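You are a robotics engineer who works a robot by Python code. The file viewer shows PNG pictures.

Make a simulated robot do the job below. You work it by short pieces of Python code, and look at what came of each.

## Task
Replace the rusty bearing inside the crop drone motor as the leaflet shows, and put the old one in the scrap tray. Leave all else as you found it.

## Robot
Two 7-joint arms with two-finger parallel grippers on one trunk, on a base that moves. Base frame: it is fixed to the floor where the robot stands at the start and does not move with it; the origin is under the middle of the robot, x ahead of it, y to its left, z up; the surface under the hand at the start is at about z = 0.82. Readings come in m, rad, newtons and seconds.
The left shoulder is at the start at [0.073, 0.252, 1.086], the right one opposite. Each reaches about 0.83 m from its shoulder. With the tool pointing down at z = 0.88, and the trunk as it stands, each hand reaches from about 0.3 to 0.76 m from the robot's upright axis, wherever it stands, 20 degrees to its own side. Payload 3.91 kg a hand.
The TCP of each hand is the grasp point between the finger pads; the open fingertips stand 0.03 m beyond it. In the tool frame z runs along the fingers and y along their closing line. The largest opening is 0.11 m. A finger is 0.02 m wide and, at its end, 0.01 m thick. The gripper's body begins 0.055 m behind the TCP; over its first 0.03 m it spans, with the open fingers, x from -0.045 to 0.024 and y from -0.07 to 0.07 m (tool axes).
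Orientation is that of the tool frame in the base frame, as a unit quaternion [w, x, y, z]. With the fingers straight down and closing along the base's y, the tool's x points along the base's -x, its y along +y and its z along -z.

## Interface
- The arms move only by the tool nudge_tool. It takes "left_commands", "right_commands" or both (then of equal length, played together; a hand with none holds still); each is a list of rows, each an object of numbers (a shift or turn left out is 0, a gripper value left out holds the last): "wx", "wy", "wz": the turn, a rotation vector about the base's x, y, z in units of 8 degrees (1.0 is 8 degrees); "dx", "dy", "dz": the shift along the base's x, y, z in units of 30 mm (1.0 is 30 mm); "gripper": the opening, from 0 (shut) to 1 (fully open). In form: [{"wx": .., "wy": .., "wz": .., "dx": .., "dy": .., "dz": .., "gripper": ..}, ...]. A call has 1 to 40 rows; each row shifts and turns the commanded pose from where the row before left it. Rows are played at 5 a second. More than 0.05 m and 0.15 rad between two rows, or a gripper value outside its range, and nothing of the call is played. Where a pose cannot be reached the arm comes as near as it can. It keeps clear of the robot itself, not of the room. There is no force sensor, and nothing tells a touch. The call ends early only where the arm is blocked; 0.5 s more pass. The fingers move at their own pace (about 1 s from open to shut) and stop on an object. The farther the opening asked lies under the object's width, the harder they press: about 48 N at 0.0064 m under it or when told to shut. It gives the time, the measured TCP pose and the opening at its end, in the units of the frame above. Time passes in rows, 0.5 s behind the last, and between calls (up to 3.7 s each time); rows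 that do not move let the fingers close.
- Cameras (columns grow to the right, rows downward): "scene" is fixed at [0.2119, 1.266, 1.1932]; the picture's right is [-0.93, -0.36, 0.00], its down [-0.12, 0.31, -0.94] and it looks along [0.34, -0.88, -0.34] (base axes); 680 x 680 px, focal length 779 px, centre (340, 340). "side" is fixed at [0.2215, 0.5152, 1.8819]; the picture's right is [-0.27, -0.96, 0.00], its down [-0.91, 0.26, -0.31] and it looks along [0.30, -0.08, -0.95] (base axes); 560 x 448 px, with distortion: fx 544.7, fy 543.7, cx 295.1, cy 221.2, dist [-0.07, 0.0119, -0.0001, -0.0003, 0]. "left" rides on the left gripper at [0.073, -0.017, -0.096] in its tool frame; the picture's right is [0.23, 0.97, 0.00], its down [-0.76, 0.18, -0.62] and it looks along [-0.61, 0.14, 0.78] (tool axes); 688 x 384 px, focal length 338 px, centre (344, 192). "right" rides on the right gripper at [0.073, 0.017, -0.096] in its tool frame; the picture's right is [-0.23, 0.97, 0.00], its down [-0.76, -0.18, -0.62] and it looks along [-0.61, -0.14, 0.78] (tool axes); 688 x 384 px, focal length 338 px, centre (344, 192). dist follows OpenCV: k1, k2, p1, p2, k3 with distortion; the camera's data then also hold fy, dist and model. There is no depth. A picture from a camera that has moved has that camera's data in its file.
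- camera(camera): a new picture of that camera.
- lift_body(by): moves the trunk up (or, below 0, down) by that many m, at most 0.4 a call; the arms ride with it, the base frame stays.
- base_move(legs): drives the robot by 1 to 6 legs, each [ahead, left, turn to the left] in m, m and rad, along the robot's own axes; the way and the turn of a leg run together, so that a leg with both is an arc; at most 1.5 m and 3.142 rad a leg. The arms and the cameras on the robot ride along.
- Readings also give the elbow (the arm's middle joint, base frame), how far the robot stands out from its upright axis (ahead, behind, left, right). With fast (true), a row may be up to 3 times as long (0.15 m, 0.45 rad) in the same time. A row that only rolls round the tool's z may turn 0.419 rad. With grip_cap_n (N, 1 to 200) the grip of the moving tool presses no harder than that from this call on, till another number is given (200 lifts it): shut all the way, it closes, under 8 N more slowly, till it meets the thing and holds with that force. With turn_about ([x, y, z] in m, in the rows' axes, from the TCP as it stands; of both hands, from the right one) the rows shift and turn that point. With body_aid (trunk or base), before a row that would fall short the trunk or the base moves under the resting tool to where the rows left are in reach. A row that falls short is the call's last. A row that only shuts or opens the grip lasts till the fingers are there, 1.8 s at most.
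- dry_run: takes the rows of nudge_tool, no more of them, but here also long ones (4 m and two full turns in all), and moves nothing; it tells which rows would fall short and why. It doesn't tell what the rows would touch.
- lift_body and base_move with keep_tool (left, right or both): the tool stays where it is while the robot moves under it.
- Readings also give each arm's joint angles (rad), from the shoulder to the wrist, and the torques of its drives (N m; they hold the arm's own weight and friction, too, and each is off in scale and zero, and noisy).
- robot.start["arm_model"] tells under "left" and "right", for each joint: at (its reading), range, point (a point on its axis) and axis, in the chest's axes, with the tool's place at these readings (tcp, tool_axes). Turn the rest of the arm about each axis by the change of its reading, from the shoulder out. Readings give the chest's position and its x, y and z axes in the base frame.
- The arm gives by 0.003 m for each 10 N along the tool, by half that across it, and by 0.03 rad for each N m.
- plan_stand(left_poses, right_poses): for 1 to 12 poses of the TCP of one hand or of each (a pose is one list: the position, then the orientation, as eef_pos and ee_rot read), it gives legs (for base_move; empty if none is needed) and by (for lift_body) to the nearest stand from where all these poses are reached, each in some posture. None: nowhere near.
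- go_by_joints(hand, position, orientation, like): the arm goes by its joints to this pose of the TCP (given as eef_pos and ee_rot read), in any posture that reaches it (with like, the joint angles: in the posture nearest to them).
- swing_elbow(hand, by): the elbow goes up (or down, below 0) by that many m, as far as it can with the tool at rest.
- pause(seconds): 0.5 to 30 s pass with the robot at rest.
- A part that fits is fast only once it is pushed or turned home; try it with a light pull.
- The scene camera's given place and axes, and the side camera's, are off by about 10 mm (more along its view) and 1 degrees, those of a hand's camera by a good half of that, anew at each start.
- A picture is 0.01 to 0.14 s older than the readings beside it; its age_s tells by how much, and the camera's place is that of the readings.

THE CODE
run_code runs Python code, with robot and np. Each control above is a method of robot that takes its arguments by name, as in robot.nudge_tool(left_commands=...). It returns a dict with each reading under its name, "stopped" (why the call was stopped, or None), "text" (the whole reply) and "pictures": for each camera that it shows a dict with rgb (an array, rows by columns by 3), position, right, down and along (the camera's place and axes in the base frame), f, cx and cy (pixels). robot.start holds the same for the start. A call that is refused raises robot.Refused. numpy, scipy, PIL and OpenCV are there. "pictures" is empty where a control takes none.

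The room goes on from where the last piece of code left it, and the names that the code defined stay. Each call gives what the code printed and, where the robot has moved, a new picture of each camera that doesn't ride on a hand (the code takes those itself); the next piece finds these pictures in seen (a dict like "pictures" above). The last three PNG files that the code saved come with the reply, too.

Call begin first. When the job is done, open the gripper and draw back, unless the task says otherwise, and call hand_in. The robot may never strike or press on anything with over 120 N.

Request:
begin()

```text
The code runs in /workdir/runs/start0.
time: 0.0
left_eef_pos: [0.4263, 0.4198, 1.0596]
left_ee_rot: [0.0, -0.001, 1.0, 0.001]
left_width: 0.1098
left_joint angles: [0.194, 1.986, 0.581, 1.892, 2.005, -1.634, 0.524]
left_joint torques: [9.22, 11.39, 7.07, -1.98, -0.08, 0.1, 0.08]
left_elbow: [0.1463, 0.5528, 1.2173]
right_eef_pos: [0.4309, 0.0345, 1.0925]
right_ee_rot: [0.0, 0.0, 1.0, 0.0]
right_width: 0.1098
right_joint angles: [2.279, 0.065, -1.168, 1.559, 1.752, -1.981, 1.567]
right_joint torques: [16.53, 1.99, 7.37, -1.58, 0.34, -0.05, -0.03]
right_elbow: [0.4004, -0.2446, 1.1556]
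trunk travel left (down, up): [-0.35, 0.164]
robot x, y, heading: [-0.0001, 0.0022, 0.0]
stands out: [0.486, 0.306, 0.627, 0.32]
chest position: [0.0572, -0.0003, 1.0963]
chest axes: [[0.8595, 0.0, -0.5112], [0.0, 1.0, 0.0], [0.5112, 0.0, 0.8595]]
at 0 s; pictures: scene, side
```

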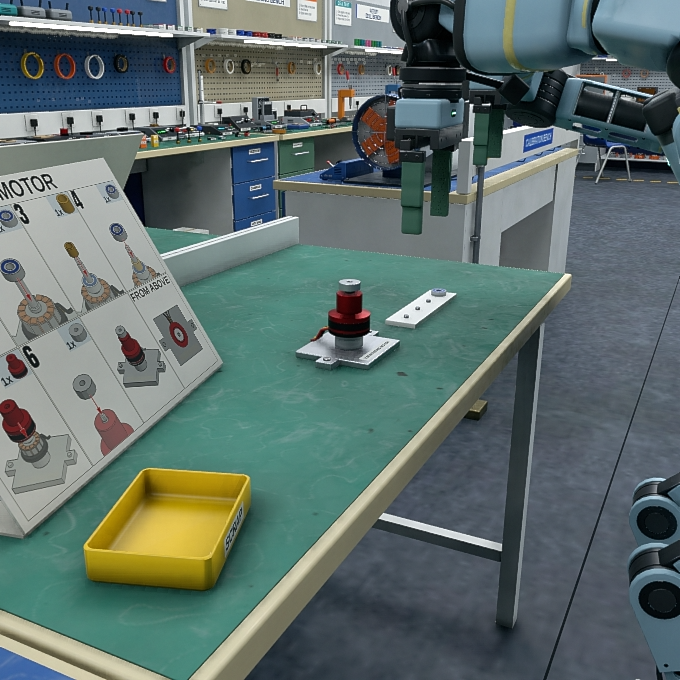

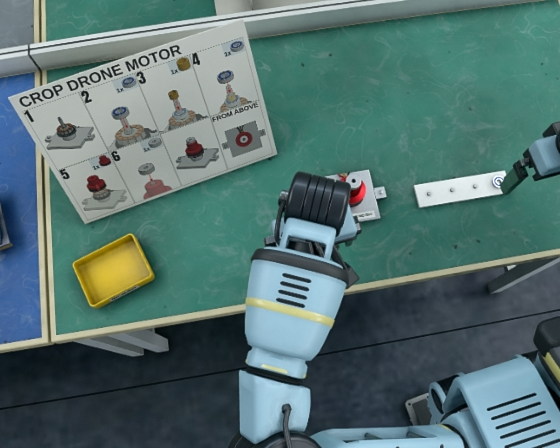

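```python
from PIL import Image
import cv2
print(robot.start.keys())
print(robot.start['arm_model'])
def save(p,name,scale=1,crop=None):
    im=Image.fromarray(p['rgb'])
    if crop: im=im.crop(crop)
    if scale!=1: im=im.resize((int(im.width*scale),int(im.height*scale)),Image.LANCZOS)
    im.save(name)
P={}
for c in ['left','right','scene','side']:
    r=robot.camera(camera=c); P[c]=r['pictures'][c]
    print(c,{k:v for k,v in P[c].items() if k!='rgb'})
save(P['left'],'l.png',1.5);save(P['right'],'r.png',1.5)
save(P['side'],'s.png',4,(0,10,290,230))
```

```text
dict_keys(['stopped', 'text', 'time', 'left_eef_pos', 'left_ee_rot', 'left_width', 'left_joint angles', 'left_joint torques', 'left_elbow', 'right_eef_pos', 'right_ee_rot', 'right_width', 'right_joint angles', 'right_joint torques', 'right_elbow', 'trunk travel left (down, up)', 'robot x, y, heading', 'stands out', 'chest position', 'chest axes', 'pictures', 'arm_model'])
{'left': {'at': [0.19356, 1.98584, 0.58119, 1.89124, 2.00591, -1.63328, 0.52377], 'range': [[-1.15192, 2.96706], [-0.40143, 2.56563], [-2.56563, 2.56563], [0.03491, 2.51327], [-2.86234, 2.86234], [-2.00713, 2.00713], [-3.00197, 3.00197]], 'point': [[0.02, 0.182, 0.0], [0.02, 0.252, 0.0], [0.0123, 0.3434, 0.0395], [0.0159, 0.5499, 0.1513], [0.0904, 0.5249, 0.2175], [0.239, 0.4207, 0.3211], [0.2671, 0.4208, 0.2738]], 'axis': [[0.0, -1.0, 0.0], [0.9813, 0.0, 0.1923], [0.0776, -0.9151, -0.3958], [0.6858, 0.3371, -0.645], [-0.7112, 0.4984, -0.4958], [-0.429, -0.8664, -0.2556], [-0.5114, -0.0003, 0.8593]], 'slides': [False, False, False, False, False, False, False], 'tcp': [0.3362, 0.4208, 0.1578], 'tool_axes': [[-0.8593, -0.0009, -0.5114], [-0.0009, 1.0, -0.0002], [0.5114, 0.0003, -0.8593]]}, 'right': {'at': [2.27888, 0.06405, -1.16815, 1.55858, 1.75196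, -1.98077, 1.56765], 'range': [[-1.15192, 2.96706], [-0.40143, 2.56563], [-2.56563, 2.56563], [0.03491, 2.51327], [-2.86234, 2.86234], [-2.00713, 2.00713], [-3.00197, 3.00197]], 'point': [[0.02, -0.182, 0.0], [0.02, -0.252, 0.0], [0.0957, -0.2584, 0.0648], [0.266, -0.2458, 0.2261], [0.269, -0.1578, 0.2792], [0.227, 0.0338, 0.3511], [0.2552, 0.0338, 0.3038]], 'axis': [[0.0, -1.0, 0.0], [0.6504, 0.0, -0.7596], [0.758, -0.064, 0.6491], [-0.6174, -0.3911, 0.6825], [-0.201, 0.9173, 0.3438], [0.8593, -0.0034, 0.5114], [0.5114, -0.0005, -0.8593]], 'slides': [False, False, False, False, False, False, False], 'tcp': [0.3242, 0.0337, 0.1878], 'tool_axes': [[-0.8593, 0.0003, -0.5114], [0.0005, 1.0, -0.0002], [0.5114, -0.0005, -0.8593]]}}
left {'position': array([0.3538, 0.4033, 1.1553]), 'right': array([-0.228 ,  0.9736, -0.001 ]), 'down': array([0.7618, 0.179 , 0.6226]), 'along': array([ 0.6064,  0.1412, -0.7825]), 'f': 338.3, 'cx': 344.0, 'cy': 192.0, 'age_s': 0.035}
right {'position': array([0.3578, 0.0499, 1.1882]), 'right': array([ 2.277e-01,  9.738e-01, -9.000e-04]), 'down': array([ 0.7606, -0.1773,  0.6245]), 'along': array([ 0.608 , -0.1428, -0.781 ]), 'f': 338.3, 'cx': 344.0, 'cy': 192.0, 'age_s': 0.021}
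scene {'position': array([0.2119, 1.266 , 1.1932]), 'right': array([-0.9317, -0.3633,  0.    ]), 'down': array([-0.1224,  0.3138, -0.9416]), 'along': array([ 0.3421, -0.8772, -0.3368]), 'f': 779.3, 'cx': 340.0, 'cy': 340.0, 'age_s': 0.035}
side {'position': array([0.2215, 0.5152, 1.8819]), 'right': array([-0.2716, -0.9624,  0.    ]), 'down': array([-0.9143,  0.258 , -0.3121]), 'along': array([ 0.3004, -0.0848, -0.95  ]), 'f': 544.7, 'cx': 295.1, 'cy': 221.2, 'fy': 543.7, 'dist': array([-0.07  ,  0.0119, -0.0001, -0.0003,  0.    ]), 'model': 'radial', 'age_s': 0.019}
at 0 s; pictures: l.png, r.png, s.png
```

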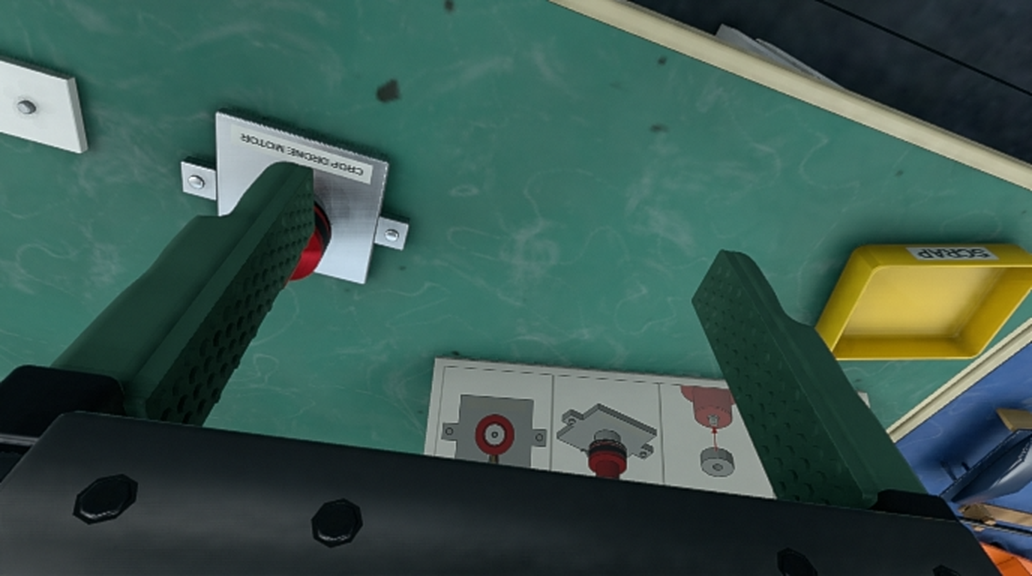

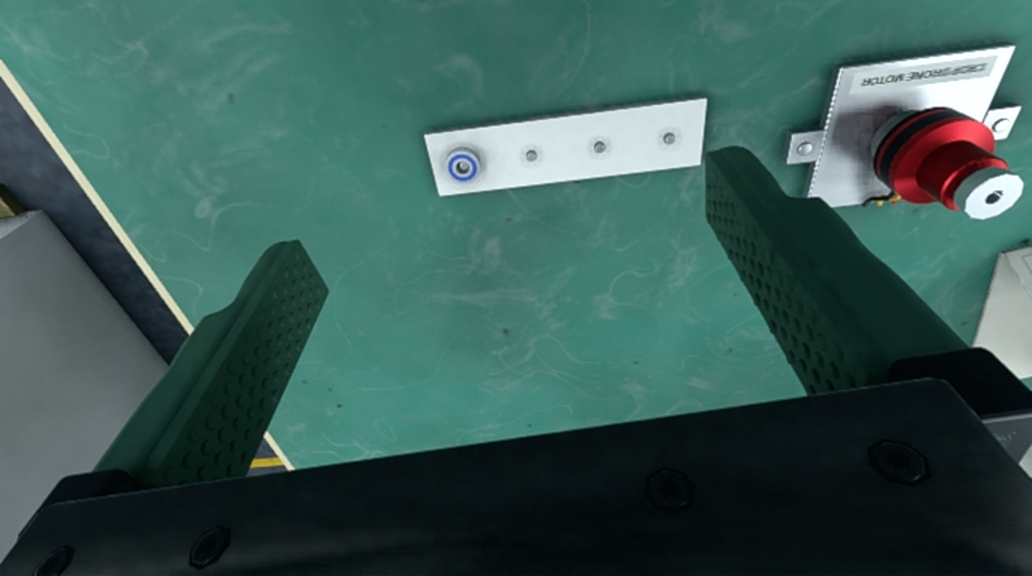

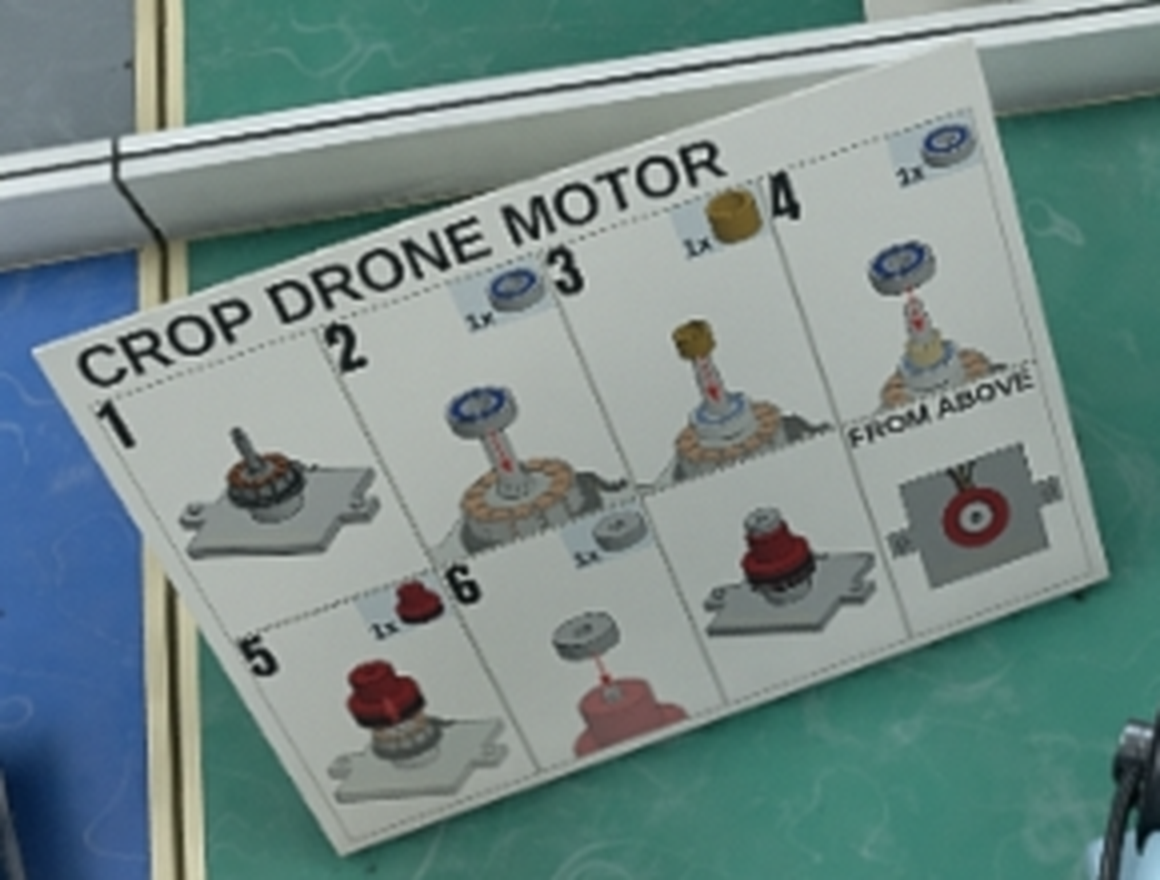

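```python
from scipy.spatial.transform import Rotation as R
def ray(p,u,v):
    x=(u-p['cx'])/p['f']; y=(v-p['cy'])/p.get('fy',p['f'])
    if 'dist' in p:
        K=np.array([[p['f'],0,p['cx']],[0,p['fy'],p['cy']],[0,0,1]])
        x,y=cv2.undistortPoints(np.array([[[u,v]]],float),K,np.array(p['dist']))[0,0]
    d=p['right']*x+p['down']*y+p['along']
    return np.array(p['position']),d/np.linalg.norm(d)
def onz(p,u,v,z=0.82):
    o,d=ray(p,u,v); return o+d*(z-o[2])/d[2]
def proj(p,X):
    d=np.array(X)-p['position']; z=d@p['along']
    x=d@p['right']/z;y=d@p['down']/z
    if 'dist' in p:
        k=p['dist'];r2=x*x+y*y;s=1+k[0]*r2+k[1]*r2*r2;x*=s;y*=s
    return np.array([p['cx']+p['f']*x,p['cy']+p.get('fy',p['f'])*y])
def tri(obs):
    A=np.zeros((3,3));b=np.zeros(3);L=[]
    for p,u,v in obs:
        o,d=ray(p,u,v);M=np.eye(3)-np.outer(d,d);A+=M;b+=M@o;L.append((o,M))
    X=np.linalg.solve(A,b)
    return X,[round(np.linalg.norm(M@(X-o)),4) for o,M in L]
np.set_printoptions(precision=4,suppress=True)
S=P['side']
for n,(u,v) in dict(leafBL=(85,223),leafBR=(277,154),tray=(115,272),peg1=(429,193),peg2=(453,190),peg3=(475,187),peg4=(498,182),motor=(357,196)).items():
    print(n,onz(S,u,v))
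print('cap top',tri([(P['right'],994/1.5,197/1.5),(P['scene'],350,282),(S,355,184)]))
print('bearing',tri([(P['right'],463/1.5,166/1.5),(P['scene'],439,290),(S,498,182)]))
print('leafTR',tri([(P['scene'],103,158),(S,243,20)]))
print('leafBR',tri([(P['scene'],222,364),(S,277,154),(P['left'],435/1.5,358/1.5)]))
save(P['scene'],'a.png',5,(280,255,470,385))
save(P['scene'],'b.png',2.5,(0,150,240,550))
save(P['right'],'c.png',4,(500,10,688,170))
```

```text
leafBL [0.6716 0.8402 0.82  ]
leafBR [0.7138 0.4165 0.82  ]
tray [0.552  0.7974 0.82  ]
peg1 [0.541  0.1332 0.82  ]
peg2 [0.5336 0.0817 0.82  ]
peg3 [0.5274 0.0339 0.82  ]
peg4 [ 0.5247 -0.0183  0.82  ]
motor [0.5756 0.2811 0.82  ]
cap top (array([0.5718, 0.2993, 0.9094]), [np.float64(0.0017), np.float64(0.0024), np.float64(0.0028)])
bearing (array([ 0.526 , -0.0278,  0.8112]), [np.float64(0.0068), np.float64(0.0046), np.float64(0.0049)])
leafTR (array([0.865 , 0.4293, 1.0775]), [np.float64(0.0015), np.float64(0.0015)])
leafBR (array([0.7185, 0.4118, 0.8107]), [np.float64(0.0033), np.float64(0.0038), np.float64(0.005)])
at 0 s; pictures: a.png, b.png, c.png
```

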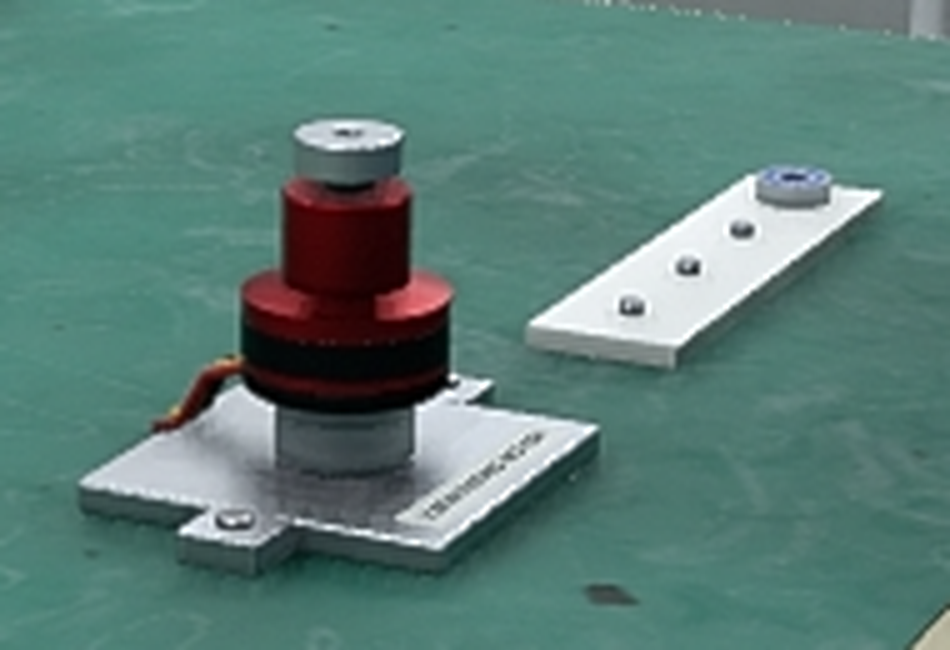

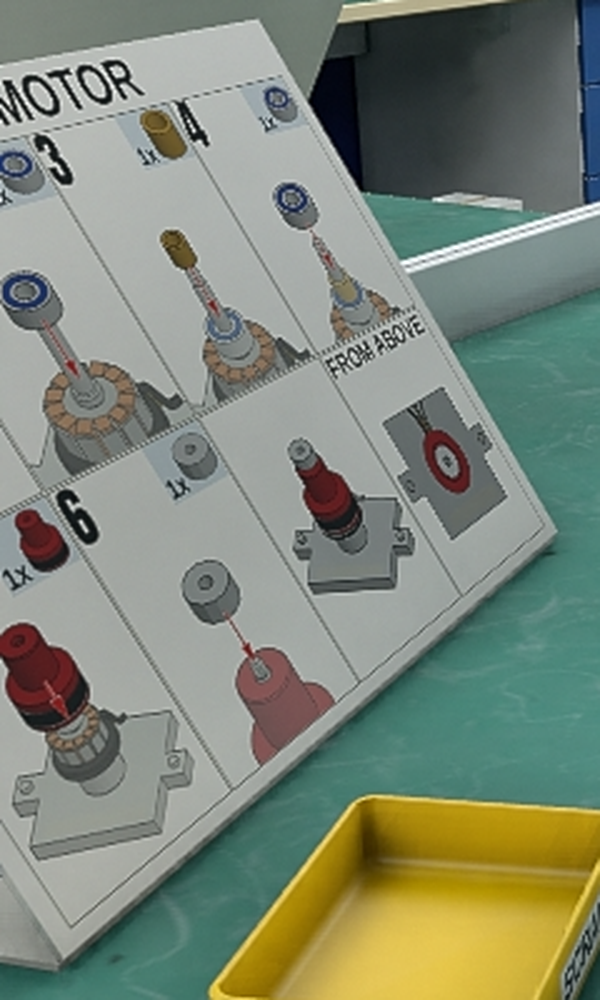

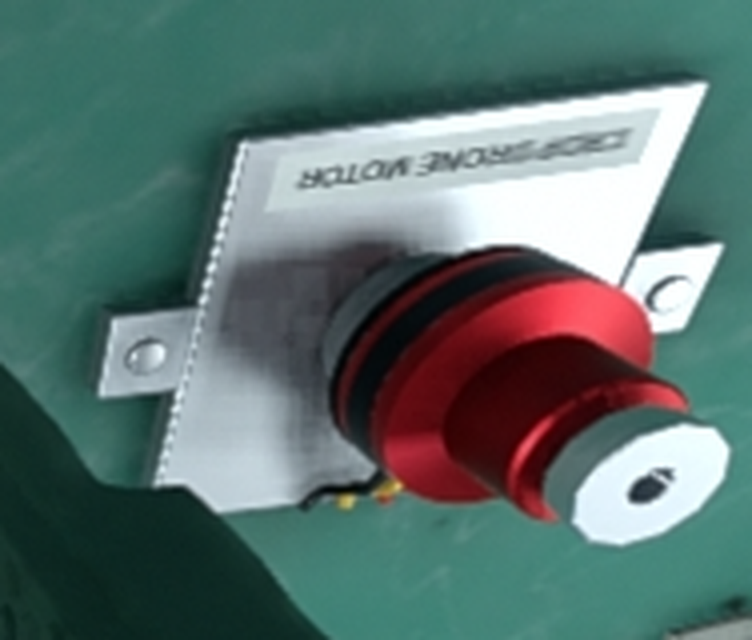

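```python
ST={'r':robot.start}
def upd(r):
    ST['r']=r
    if r.get('stopped'): print('STOPPED:',r['stopped'])
    return r
def q2R(q): return R.from_quat([q[1],q[2],q[3],q[0]])
def R2q(r): x=r.as_quat(); return [float(x[3]),float(x[0]),float(x[1]),float(x[2])]
def pose(h):
    r=ST['r']; return np.array(r[h+'_eef_pos']),q2R(r[h+'_ee_rot'])
DOWN=q2R([0,0,1,0])
def ori(yaw=0,pitch=0,roll=0):
    # pitch>0: fingers lean toward +x (before yaw)
    return R.from_euler('z',yaw,degrees=True)*R.from_euler('y',-pitch,degrees=True)*R.from_euler('x',roll,degrees=True)*DOWN
def mkrows(dp,dr,step=0.03,rstep=0.12,grip=None,n=None):
    if n is None: n=max(1,int(np.ceil(np.linalg.norm(dp)/step)),int(np.ceil(np.linalg.norm(dr)/rstep)))
    rows=[]
    for i in range(n):
        d=np.array(dp)/n/0.03; w=np.array(dr)/n/np.radians(8)
        row=dict(dx=float(d[0]),dy=float(d[1]),dz=float(d[2]),wx=float(w[0]),wy=float(w[1]),wz=float(w[2]))
        if grip is not None: row['gripper']=float(grip)
        rows.append(row)
    return rows
def play(h,rows,**k):
    for i in range(0,len(rows),40):
        r=upd(robot.nudge_tool(**{h+'_commands':rows[i:i+40]},**k))
        if r.get('stopped'): break
    return r
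def rowsto(h,pos=None,rot=None,**k):
    p,r=pose(h)
    dp=np.zeros(3) if pos is None else np.array(pos)-p
    dr=np.zeros(3) if rot is None else (rot*r.inv()).as_rotvec()
    return mkrows(dp,dr,**k)
def goto(h,pos=None,rot=None,**k):
    return play(h,rowsto(h,pos,rot,**k))
def rel(h,dp,dr=(0,0,0),**k): return play(h,mkrows(np.array(dp,float),np.array(dr,float),**k))
def dry(h,pos=None,rot=None):
    print(robot.dry_run(**{h+'_commands':rowsto(h,pos,rot,step=0.04,rstep=0.14)})['text'])
def show(h):
    p,r=pose(h); print(h,p,'q',np.array(R2q(r)),'w',ST['r'][h+'_width'],'j',ST['r'][h+'_joint angles'])
def cam(c):
    r=robot.camera(camera=c); p=r['pictures'][c]
    if 'left_eef_pos' in r: ST['r']=r
    if c in('left','right'): p['tcp'],p['R']=pose(c); p['hand']=c
    return p
r=robot.camera(camera='left'); print(r.keys()); print(r['text'])
dry('left',[0.57,0.60,1.06],ori(0,45))
```

```text
dict_keys(['stopped', 'text', 'taken', 'pictures'])
taken
every row is in reach
at 0 s; pictures: scene, side
```

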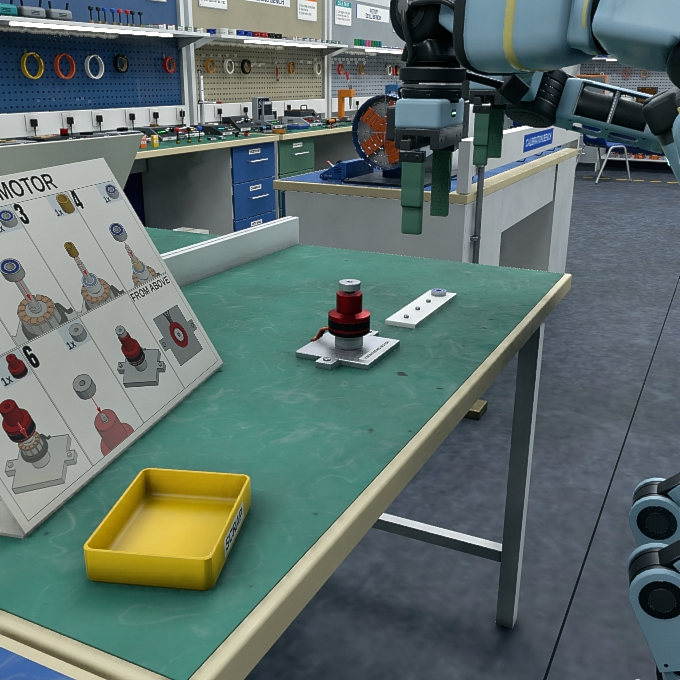

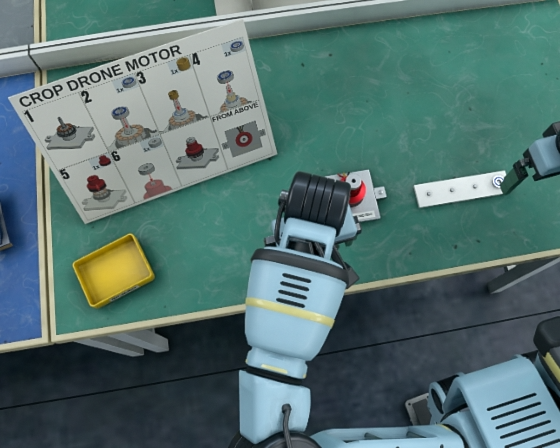

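```python
r=goto('left',[0.62,0.60,1.06],ori(0,42)); show('left'); print(r['text']); print(r['pictures'].keys())
p=cam('left')
Image.fromarray(p['rgb'][::-1,::-1]).resize((1376,768),Image.LANCZOS).save('a.png')
```

```text
left [0.6183 0.6022 1.0587] q [ 0.3591  0.      0.9333 -0.001 ] w 0.1098 j [-0.185, 1.97, 0.693, 1.234, 1.934, -0.873, -0.091]
time: 2.3
left_eef_pos: [0.6183, 0.6022, 1.0587]
left_ee_rot: [0.359, 0.0, 0.933, -0.001]
left_width: 0.1098
left_joint angles: [-0.185, 1.97, 0.693, 1.234, 1.934, -0.873, -0.091]
left_joint torques: [13.0, 11.89, 7.29, -1.13, -0.09, 0.88, 0.11]
left_elbow: [0.1859, 0.5523, 1.181]
right_eef_pos: [0.4309, 0.0345, 1.0925]
right_ee_rot: [0.0, 0.0, 1.0, 0.0]
right_width: 0.1098
right_joint angles: [2.279, 0.065, -1.168, 1.559, 1.752, -1.981, 1.567]
right_joint torques: [16.11, 2.19, 7.23, -1.75, 0.33, -0.06, -0.04]
right_elbow: [0.4004, -0.2446, 1.1556]
left joints allow a turn about the tool's z of: [2.793, -3.491]
trunk travel left (down, up): [-0.35, 0.164]
robot x, y, heading: [-0.0001, 0.0022, 0.0]
stands out: [0.646, 0.306, 0.672, 0.32]
chest position: [0.0572, -0.0003, 1.0963]
chest axes: [[0.8595, 0.0, -0.5112], [0.0, 1.0, 0.0], [0.5112, 0.0, 0.8595]]
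dict_keys([])
at 2 s; pictures: scene, side, a.png
```

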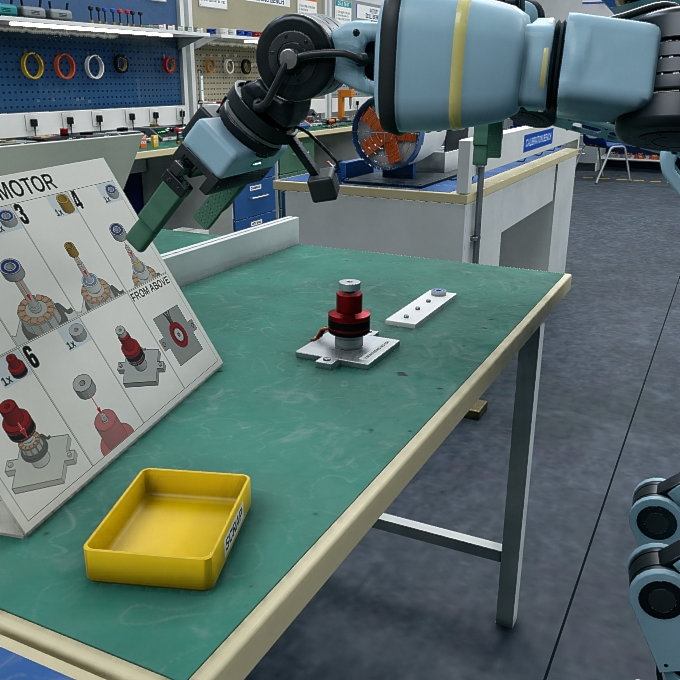

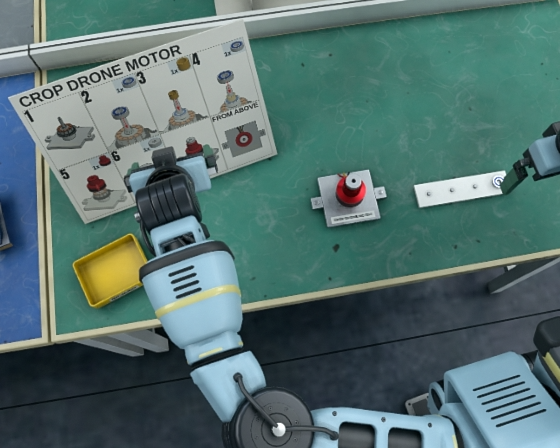

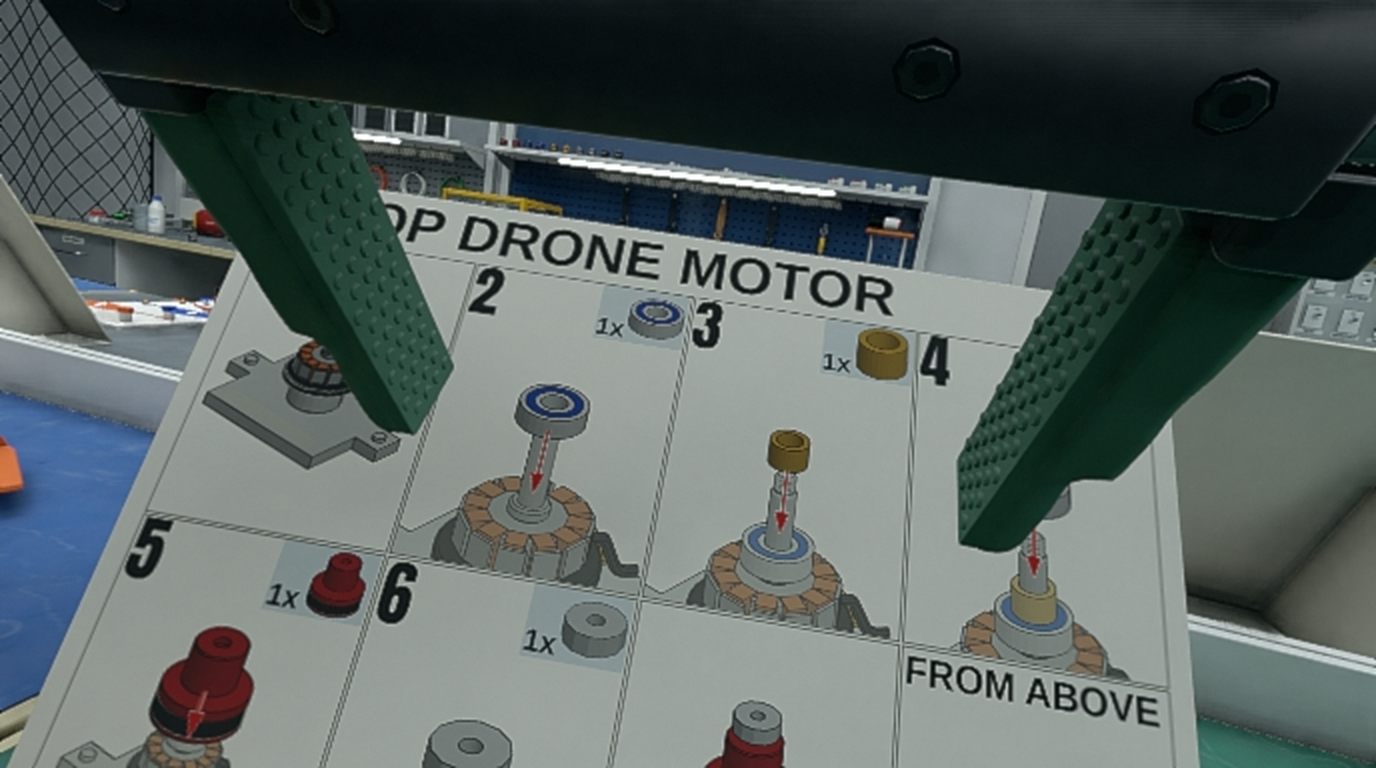

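```python
pl0=p
r=goto('left',[0.67,0.62,1.0],ori(0,50)); p=cam('left'); pl1=p
Image.fromarray(p['rgb'][::-1,::-1]).resize((1376,768),Image.LANCZOS).save('a.png')
r=goto('left',[0.62,0.60,0.98],ori(0,30)); p=cam('left'); pl2=p
Image.fromarray(p['rgb'][::-1,::-1]).resize((1376,768),Image.LANCZOS).save('b.png')
```

```text
at 4 s; pictures: scene, side, a.png, b.png
```

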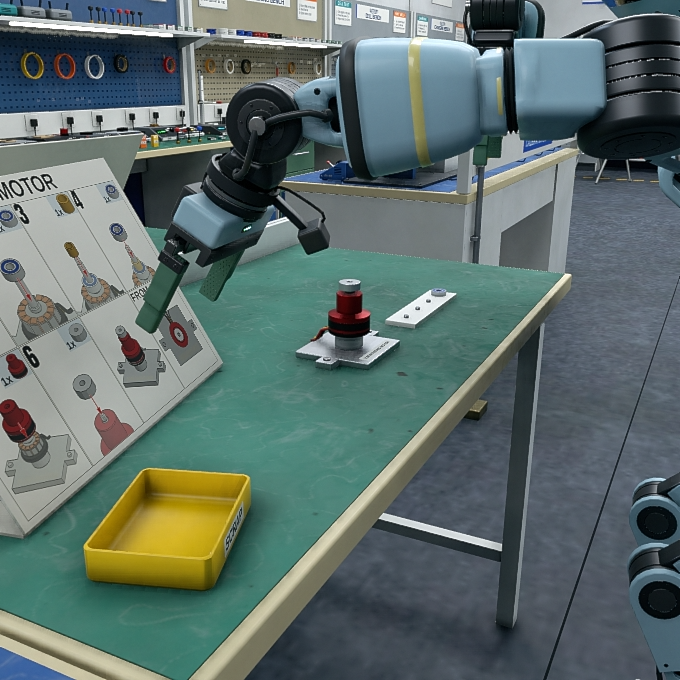

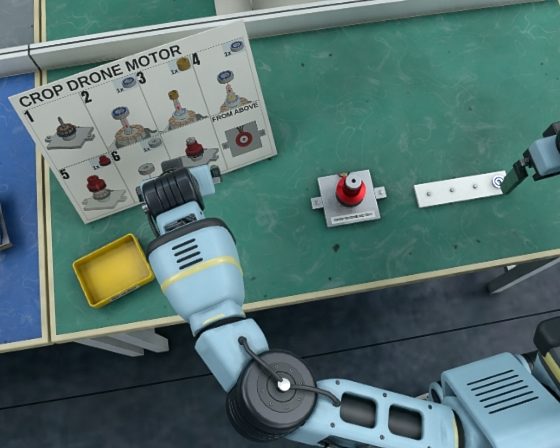

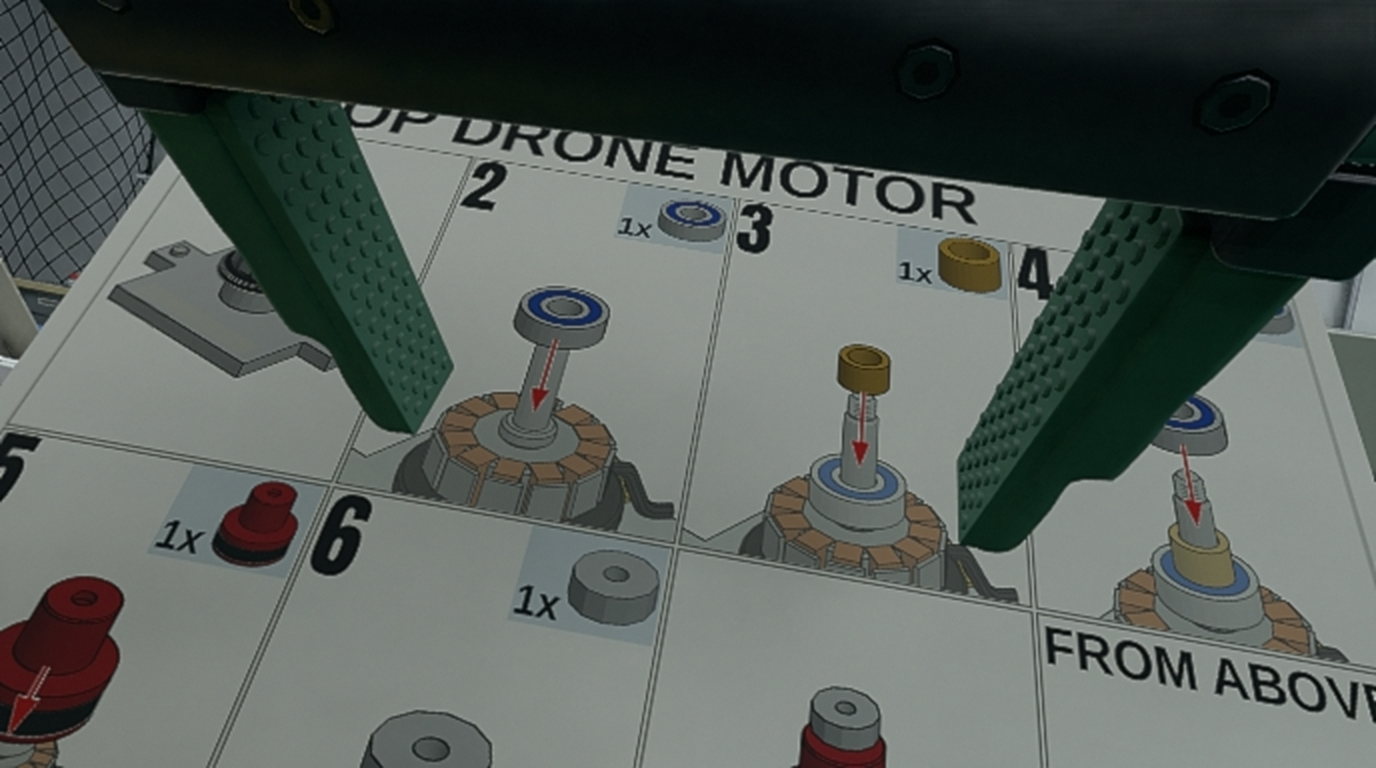

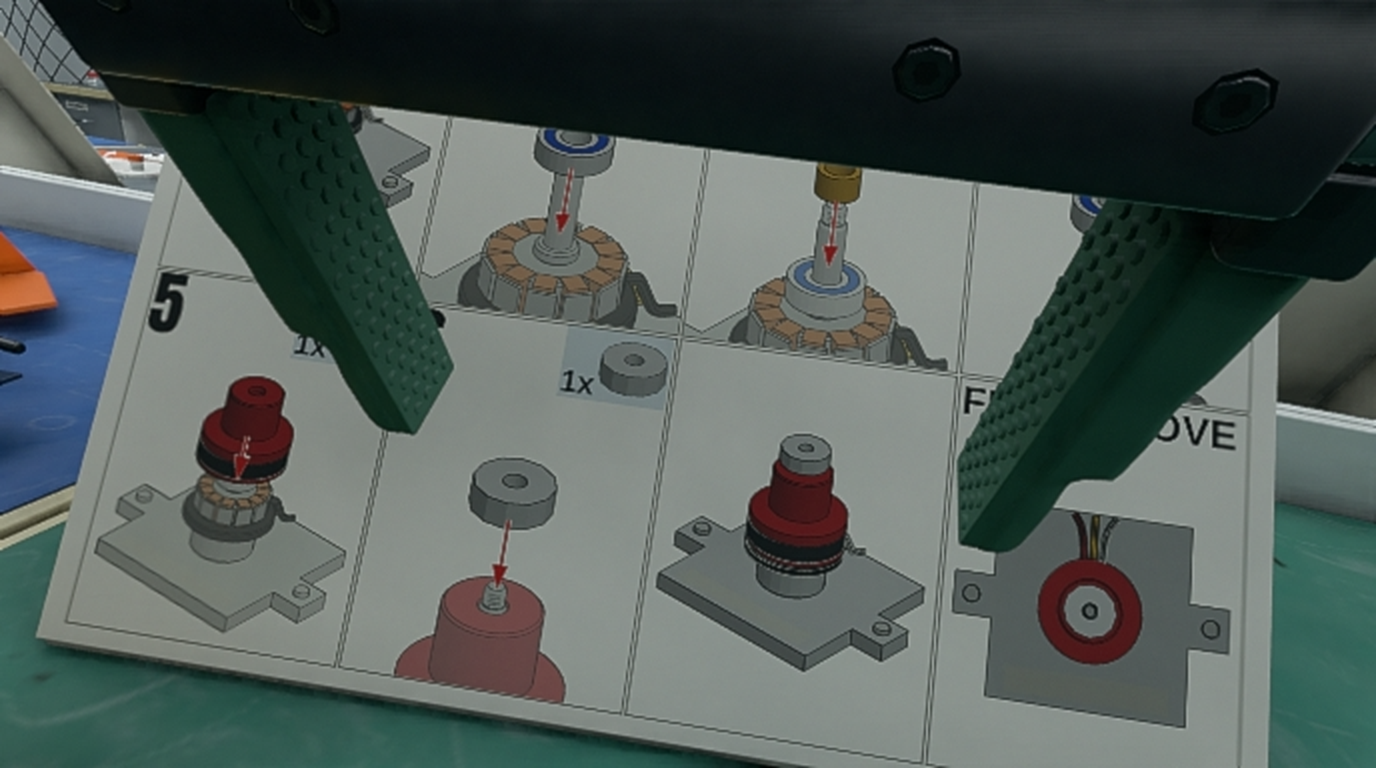

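```python
goto('left',[0.50,0.60,1.06],ori(0,0))
def inreach(h,pos,rot):
    t=robot.dry_run(**{h+'_commands':rowsto(h,pos,rot,step=0.04,rstep=0.14)})['text']
    return ('every row is in reach' in t),t
def settle(h):
    return upd(robot.pause(seconds=0.5))
VR=[]
views=[([0.47,0.10,1.00],0,0,0),([0.50,0.16,0.97],0,0,0),([0.50,0.06,0.92],0,0,0),([0.50,0.02,0.93],35,0,0),([0.53,0.10,0.96],70,0,0),([0.55,0.17,0.96],90,10,0),
       ([0.55,0.12,1.0],60,-15,0),([0.54,0.14,1.02],20,-20,0),([0.52,0.14,1.0],-25,0,0),([0.50,0.10,0.95],-40,0,0),([0.47,0.12,0.93],0,20,0),([0.48,0.1,0.97],0,0,20),([0.50,0.18,0.95],45,20,0)]
for pos,y,pi,ro in views:
    ok,t=inreach('right',pos,ori(y,pi,ro))
    if not ok: print('skip',pos,y,pi,t); continue
    goto('right',pos,ori(y,pi,ro)); settle('right'); VR.append(cam('right')); show('right')
def sheet(V,name,cols=3,s=0.7):
    ims=[cv2.resize(p['rgb'],None,fx=s,fy=s,interpolation=cv2.INTER_AREA) for p in V]
    while len(ims)%cols: ims.append(np.zeros_like(ims[0]))
    Image.fromarray(np.vstack([np.hstack(ims[i:i+cols]) for i in range(0,len(ims),cols)])).save(name)
sheet(VR,'a.png')
```

```text
right [0.4699 0.0998 1.0012] q [0. 0. 1. 0.] w 0.1098 j [2.274, -0.077, -1.456, 1.332, 1.709, -1.709, 1.428]
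skip [0.5, 0.16, 0.97] 0 0 right hand would fall short: row 2 (row 2: the arm would meet the robot's body; short by 0.025 m and 0.0 rad; no clear posture reaches the last pose from here; it does with the base 0.1 m ahead and 0.0 to the left; it does with the tool turned by [0.262, 0.0, 0.0] rad about the base axes; with body_aid the robot looks for a place from which the rows are in reach)
right [0.4986 0.0611 0.9188] q [0. 0. 1. 0.] w 0.1098 j [2.162, 0.037, -1.569, 1.405, 1.623, -1.585, 1.368]
right [0.5009 0.0198 0.9282] q [-0.001  -0.3009  0.9537  0.002 ] w 0.1098 j [2.154, 0.157, -1.532, 1.51, 1.616, -1.618, 0.742]
right [0.5322 0.0989 0.9613] q [ 0.002  -0.5739  0.8189  0.    ] w 0.1098 j [2.204, -0.134, -1.497, 1.075, 1.625, -1.669, -0.007]
skip [0.55, 0.17, 0.96] 90 10 right hand would fall short: row 2, 3 (row 2: the arm would meet the robot's body; short by 0.005 m and 0.017 rad; no clear posture reaches the last pose from here; it does with the base 0.1 m ahead and 0.0 to the left; it does with the tool turned by [0.0, -0.262, -0.052] rad about the base axes; with body_aid the robot looks for a place from which the rows are in reach)
skip [0.55, 0.12, 1.0] 60 -15 right hand would fall short: row 1, 2, 3 (row 1: the arm would meet the robot's body; short by 0.003 m and 0.017 rad; no clear posture reaches the last pose from here; it does with the base 0.071 m ahead and 0.071 to the left; it does with the tool turned by [0.454, -0.262, 0.0] rad about the base axes; with body_aid the robot looks for a place from which the rows are in reach)
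skip [0.54, 0.14, 1.02] 20 -20 right hand would fall short: row 2, 3, 4, 5, 6, 7 (row 2: the arm would meet the robot's body; short by 0.005 m and 0.07 rad; no clear posture reaches the last pose from here; it does with the base 0.071 m ahead and 0.071 to the left; it does with the tool turned by [0.454, -0.227, -0.122] rad about the base axes; with body_aid the robot looks for a place from which the rows are in reach)
skip [0.52, 0.14, 1.0] -25 0 right hand would fall short: row 8, 9, 10, 11, 12 (row 8: the arm would meet the robot's body; short by 0.002 m and 0.052 rad; no clear posture reaches the last pose from here; it does with the base 0.1 m ahead and 0.0 to the left; it does with the tool turned by [0.244, 0.087, 0.0] rad about the base axes; with body_aid the robot looks for a place from which the rows are in reach)
right [0.499  0.1016 0.9491] q [0.     0.3431 0.9393 0.    ] w 0.1098 j [2.22, -0.094, -1.548, 1.243, 1.672, -1.62, 2.04]
right [0.47   0.119  0.9301] q [ 0.174   0.002   0.9847 -0.002 ] w 0.1098 j [2.274, -0.105, -1.667, 1.557, 1.391, -1.496, 1.681]
right [0.4781 0.1007 0.9718] q [ 0.001  -0.003   0.9846  0.1749] w 0.1098 j [2.15, 0.12, -1.435, 1.543, 1.66, -1.365, 1.422]
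right [0.4998 0.1794 0.9474] q [ 0.1591 -0.3781  0.9094  0.069 ] w 0.1098 j [2.206, -0.159, -1.562, 1.311, 1.445, -1.318, 0.712]
at 25 s; pictures: scene, side, a.png
```

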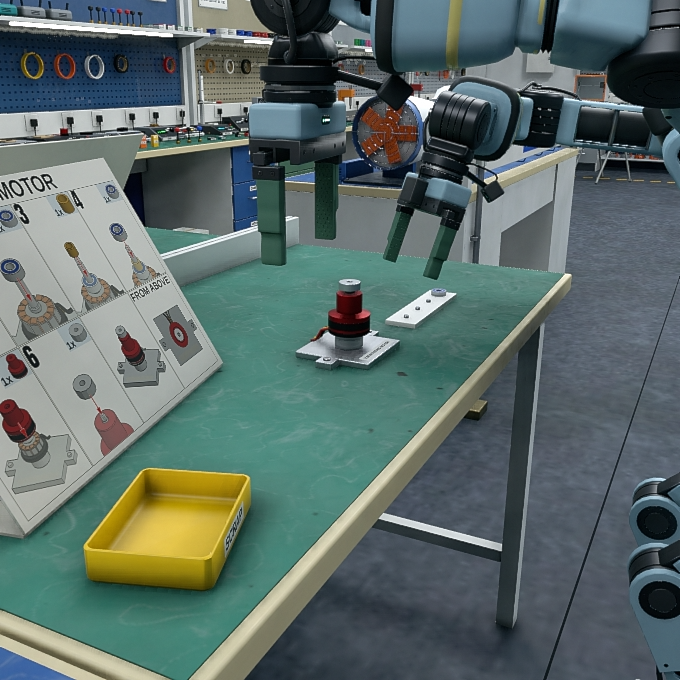

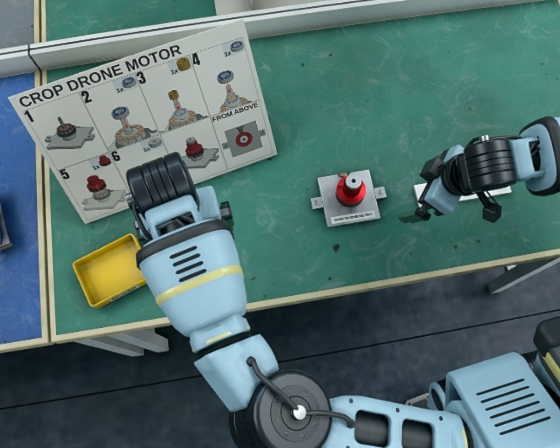

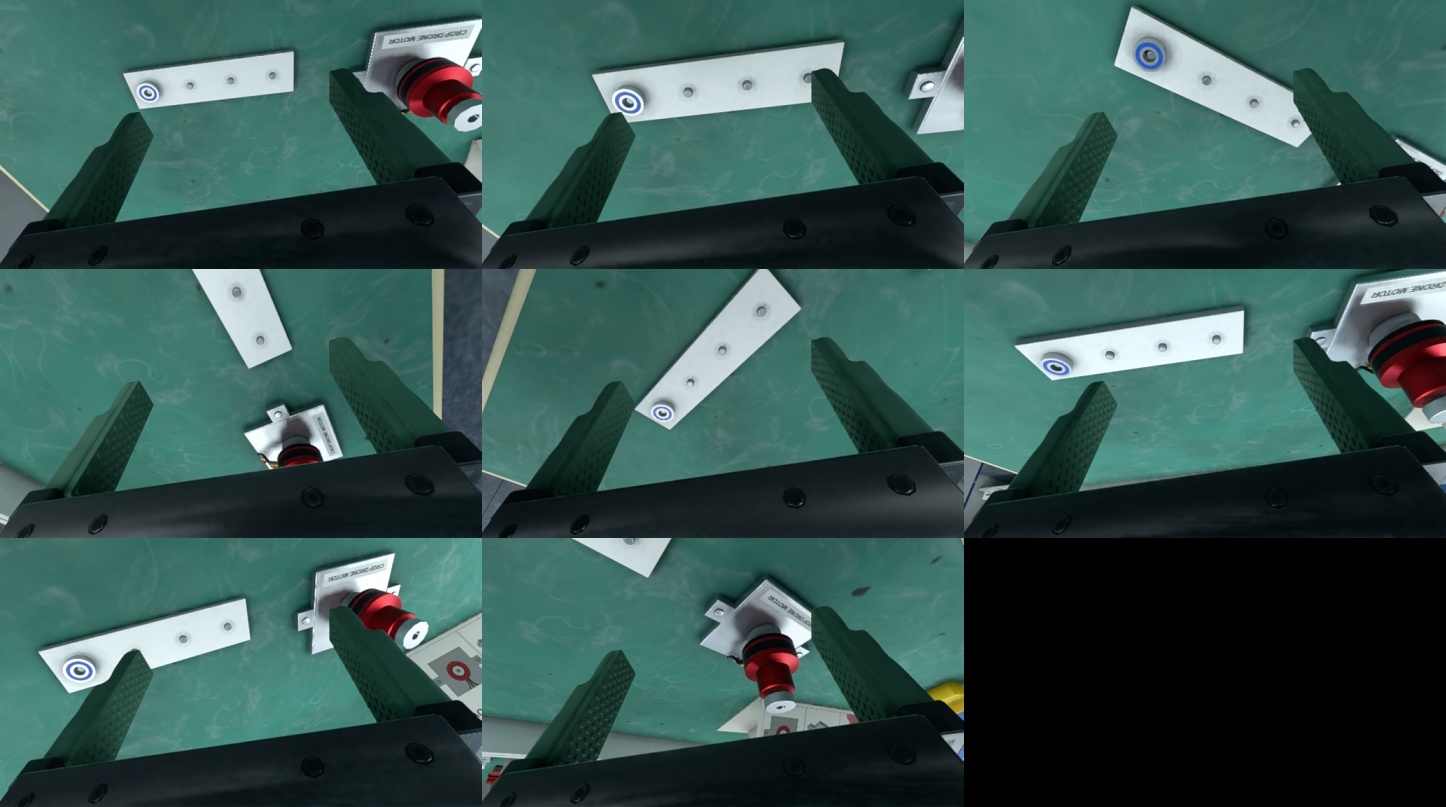

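```python
goto('right',[0.48,0.05,1.0],ori(0,0)); goto('right',[0.46,-0.28,1.05],ori(0,0)); show('right')
VL=[]
views=[([0.53,0.38,1.02],0,0,0),([0.56,0.30,1.0],0,0,0),([0.57,0.30,0.965],-45,0,0),([0.57,0.30,0.965],-90,0,0),([0.57,0.30,0.965],-135,0,0),([0.57,0.30,0.965],45,0,0),([0.57,0.30,0.965],90,0,0),
 ([0.57,0.27,1.0],0,-20,0),([0.52,0.26,0.97],0,20,0),([0.53,0.2,0.97],0,0,-20),([0.53,0.2,0.97],0,0,20),([0.53,0.13,0.97],-45,0,0),([0.52,0.08,0.92],0,0,0),([0.52,0.08,0.92],-60,0,0),([0.52,0.0,0.92],-30,0,0),([0.52,0.10,0.92],30,0,0)]
for pos,y,pi,ro in views:
    ok,t=inreach('left',pos,ori(y,pi,ro))
    if not ok: print('skip',pos,y,pi,t[:200]); continue
    goto('left',pos,ori(y,pi,ro)); settle('left'); VL.append(cam('left')); show('left')
sheet(VL,'a.png',4,0.6)
```

```text
right [ 0.4607 -0.2814  1.0511] q [ 0.    -0.001  1.    -0.001] w 0.1098 j [2.365, 0.969, -1.408, 1.911, 1.841, -1.871, 0.995]
left [0.5308 0.3788 1.0209] q [ 0.001  0.002  1.    -0.001] w 0.1098 j [-0.159, 2.306, 0.644, 1.593, 2.119, -1.382, 0.436]
left [0.5586 0.3017 0.9992] q [ 0.    -0.003  1.    -0.001] w 0.1098 j [-0.346, 2.44, 0.822, 1.55, 2.098, -1.354, 0.597]
left [0.5711 0.2985 0.9652] q [0.001  0.3829 0.9238 0.001 ] w 0.1098 j [-0.471, 2.429, 0.904, 1.524, 2.009, -1.339, -0.168]
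left [0.5691 0.3018 0.9655] q [0.     0.7061 0.7081 0.    ] w 0.1098 j [-0.524, 2.391, 1.0, 1.532, 1.948, -1.391, -0.929]
left [0.5707 0.2989 0.9645] q [0.001  0.9245 0.3812 0.    ] w 0.1098 j [-0.564, 2.381, 1.061, 1.529, 1.915, -1.421, -1.703]
skip [0.57, 0.3, 0.965] 45 0 left hand would fall short: row 11, 12, 13, 14, 15, 16, 17, 18, 19, 20, 21, 22, 23 (row 11: joint 7 at its end (1 is at the shoulder); short by 0.0 m and 0.14 rad; another posture of the arm reaches t
skip [0.57, 0.3, 0.965] 90 0 left hand would fall short: row 11, 12, 13, 14, 15, 16, 17 (row 11: joint 7 at its end (1 is at the shoulder); short by 0.0 m and 0.122 rad; another posture of the arm reaches the last pose; with body
left [0.5708 0.2713 1.0014] q [-0.174   0.001   0.9848  0.002 ] w 0.1098 j [-0.815, 2.56, 1.503, 1.15, 1.913, -1.979, 0.621]
left [0.5197 0.2599 0.9693] q [ 0.172  -0.002   0.9851 -0.004 ] w 0.1098 j [-0.756, 2.161, 1.426, 2.039, 1.45, -1.403, 1.075]
left [0.5303 0.1983 0.9696] q [ 0.003   0.004   0.9853 -0.171 ] w 0.1098 j [-0.841, 2.293, 1.513, 1.735, 1.923, -1.363, 0.867]
skip [0.53, 0.2, 0.97] 0 0 left hand would fall short: row 5 (row 5: joint 2 at its end (1 is at the shoulder); short by 0.001 m and 0.07 rad; another posture of the arm reaches the last pose; with body_aid the robot looks for 
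skip [0.53, 0.13, 0.97] -45 0 left hand would fall short: row 6, 7 (row 6: joint 2 at its end (1 is at the shoulder); short by 0.003 m and 0.035 rad; another posture of the arm reaches the last pose; with body_aid the robot looks 
skip [0.52, 0.08, 0.92] 0 0 left hand would fall short: row 3, 4 (row 3: joint 2 at its end (1 is at the shoulder); short by 0.011 m and 0.035 rad; another posture of the arm reaches the last pose; with body_aid the robot looks 
skip [0.52, 0.08, 0.92] -60 0 left hand would fall short: row 6, 7, 8 (row 6: joint 2 at its end (1 is at the shoulder); short by 0.016 m and 0.14 rad; another posture of the arm reaches the last pose; with body_aid the robot look
skip [0.52, 0.0, 0.92] -30 0 left hand would fall short: row 3, 4, 5, 6 (row 3: joint 2 at its end (1 is at the shoulder); short by 0.011 m and 0.035 rad; another posture of the arm reaches the last pose; with body_aid the robot 
skip [0.52, 0.1, 0.92] 30 0 left hand would fall short: row 4, 5 (row 4: joint 2 at its end (1 is at the shoulder); short by 0.005 m and 0.017 rad; another posture of the arm reaches the last pose; with body_aid the robot looks
at 51 s; pictures: scene, side, a.png
```

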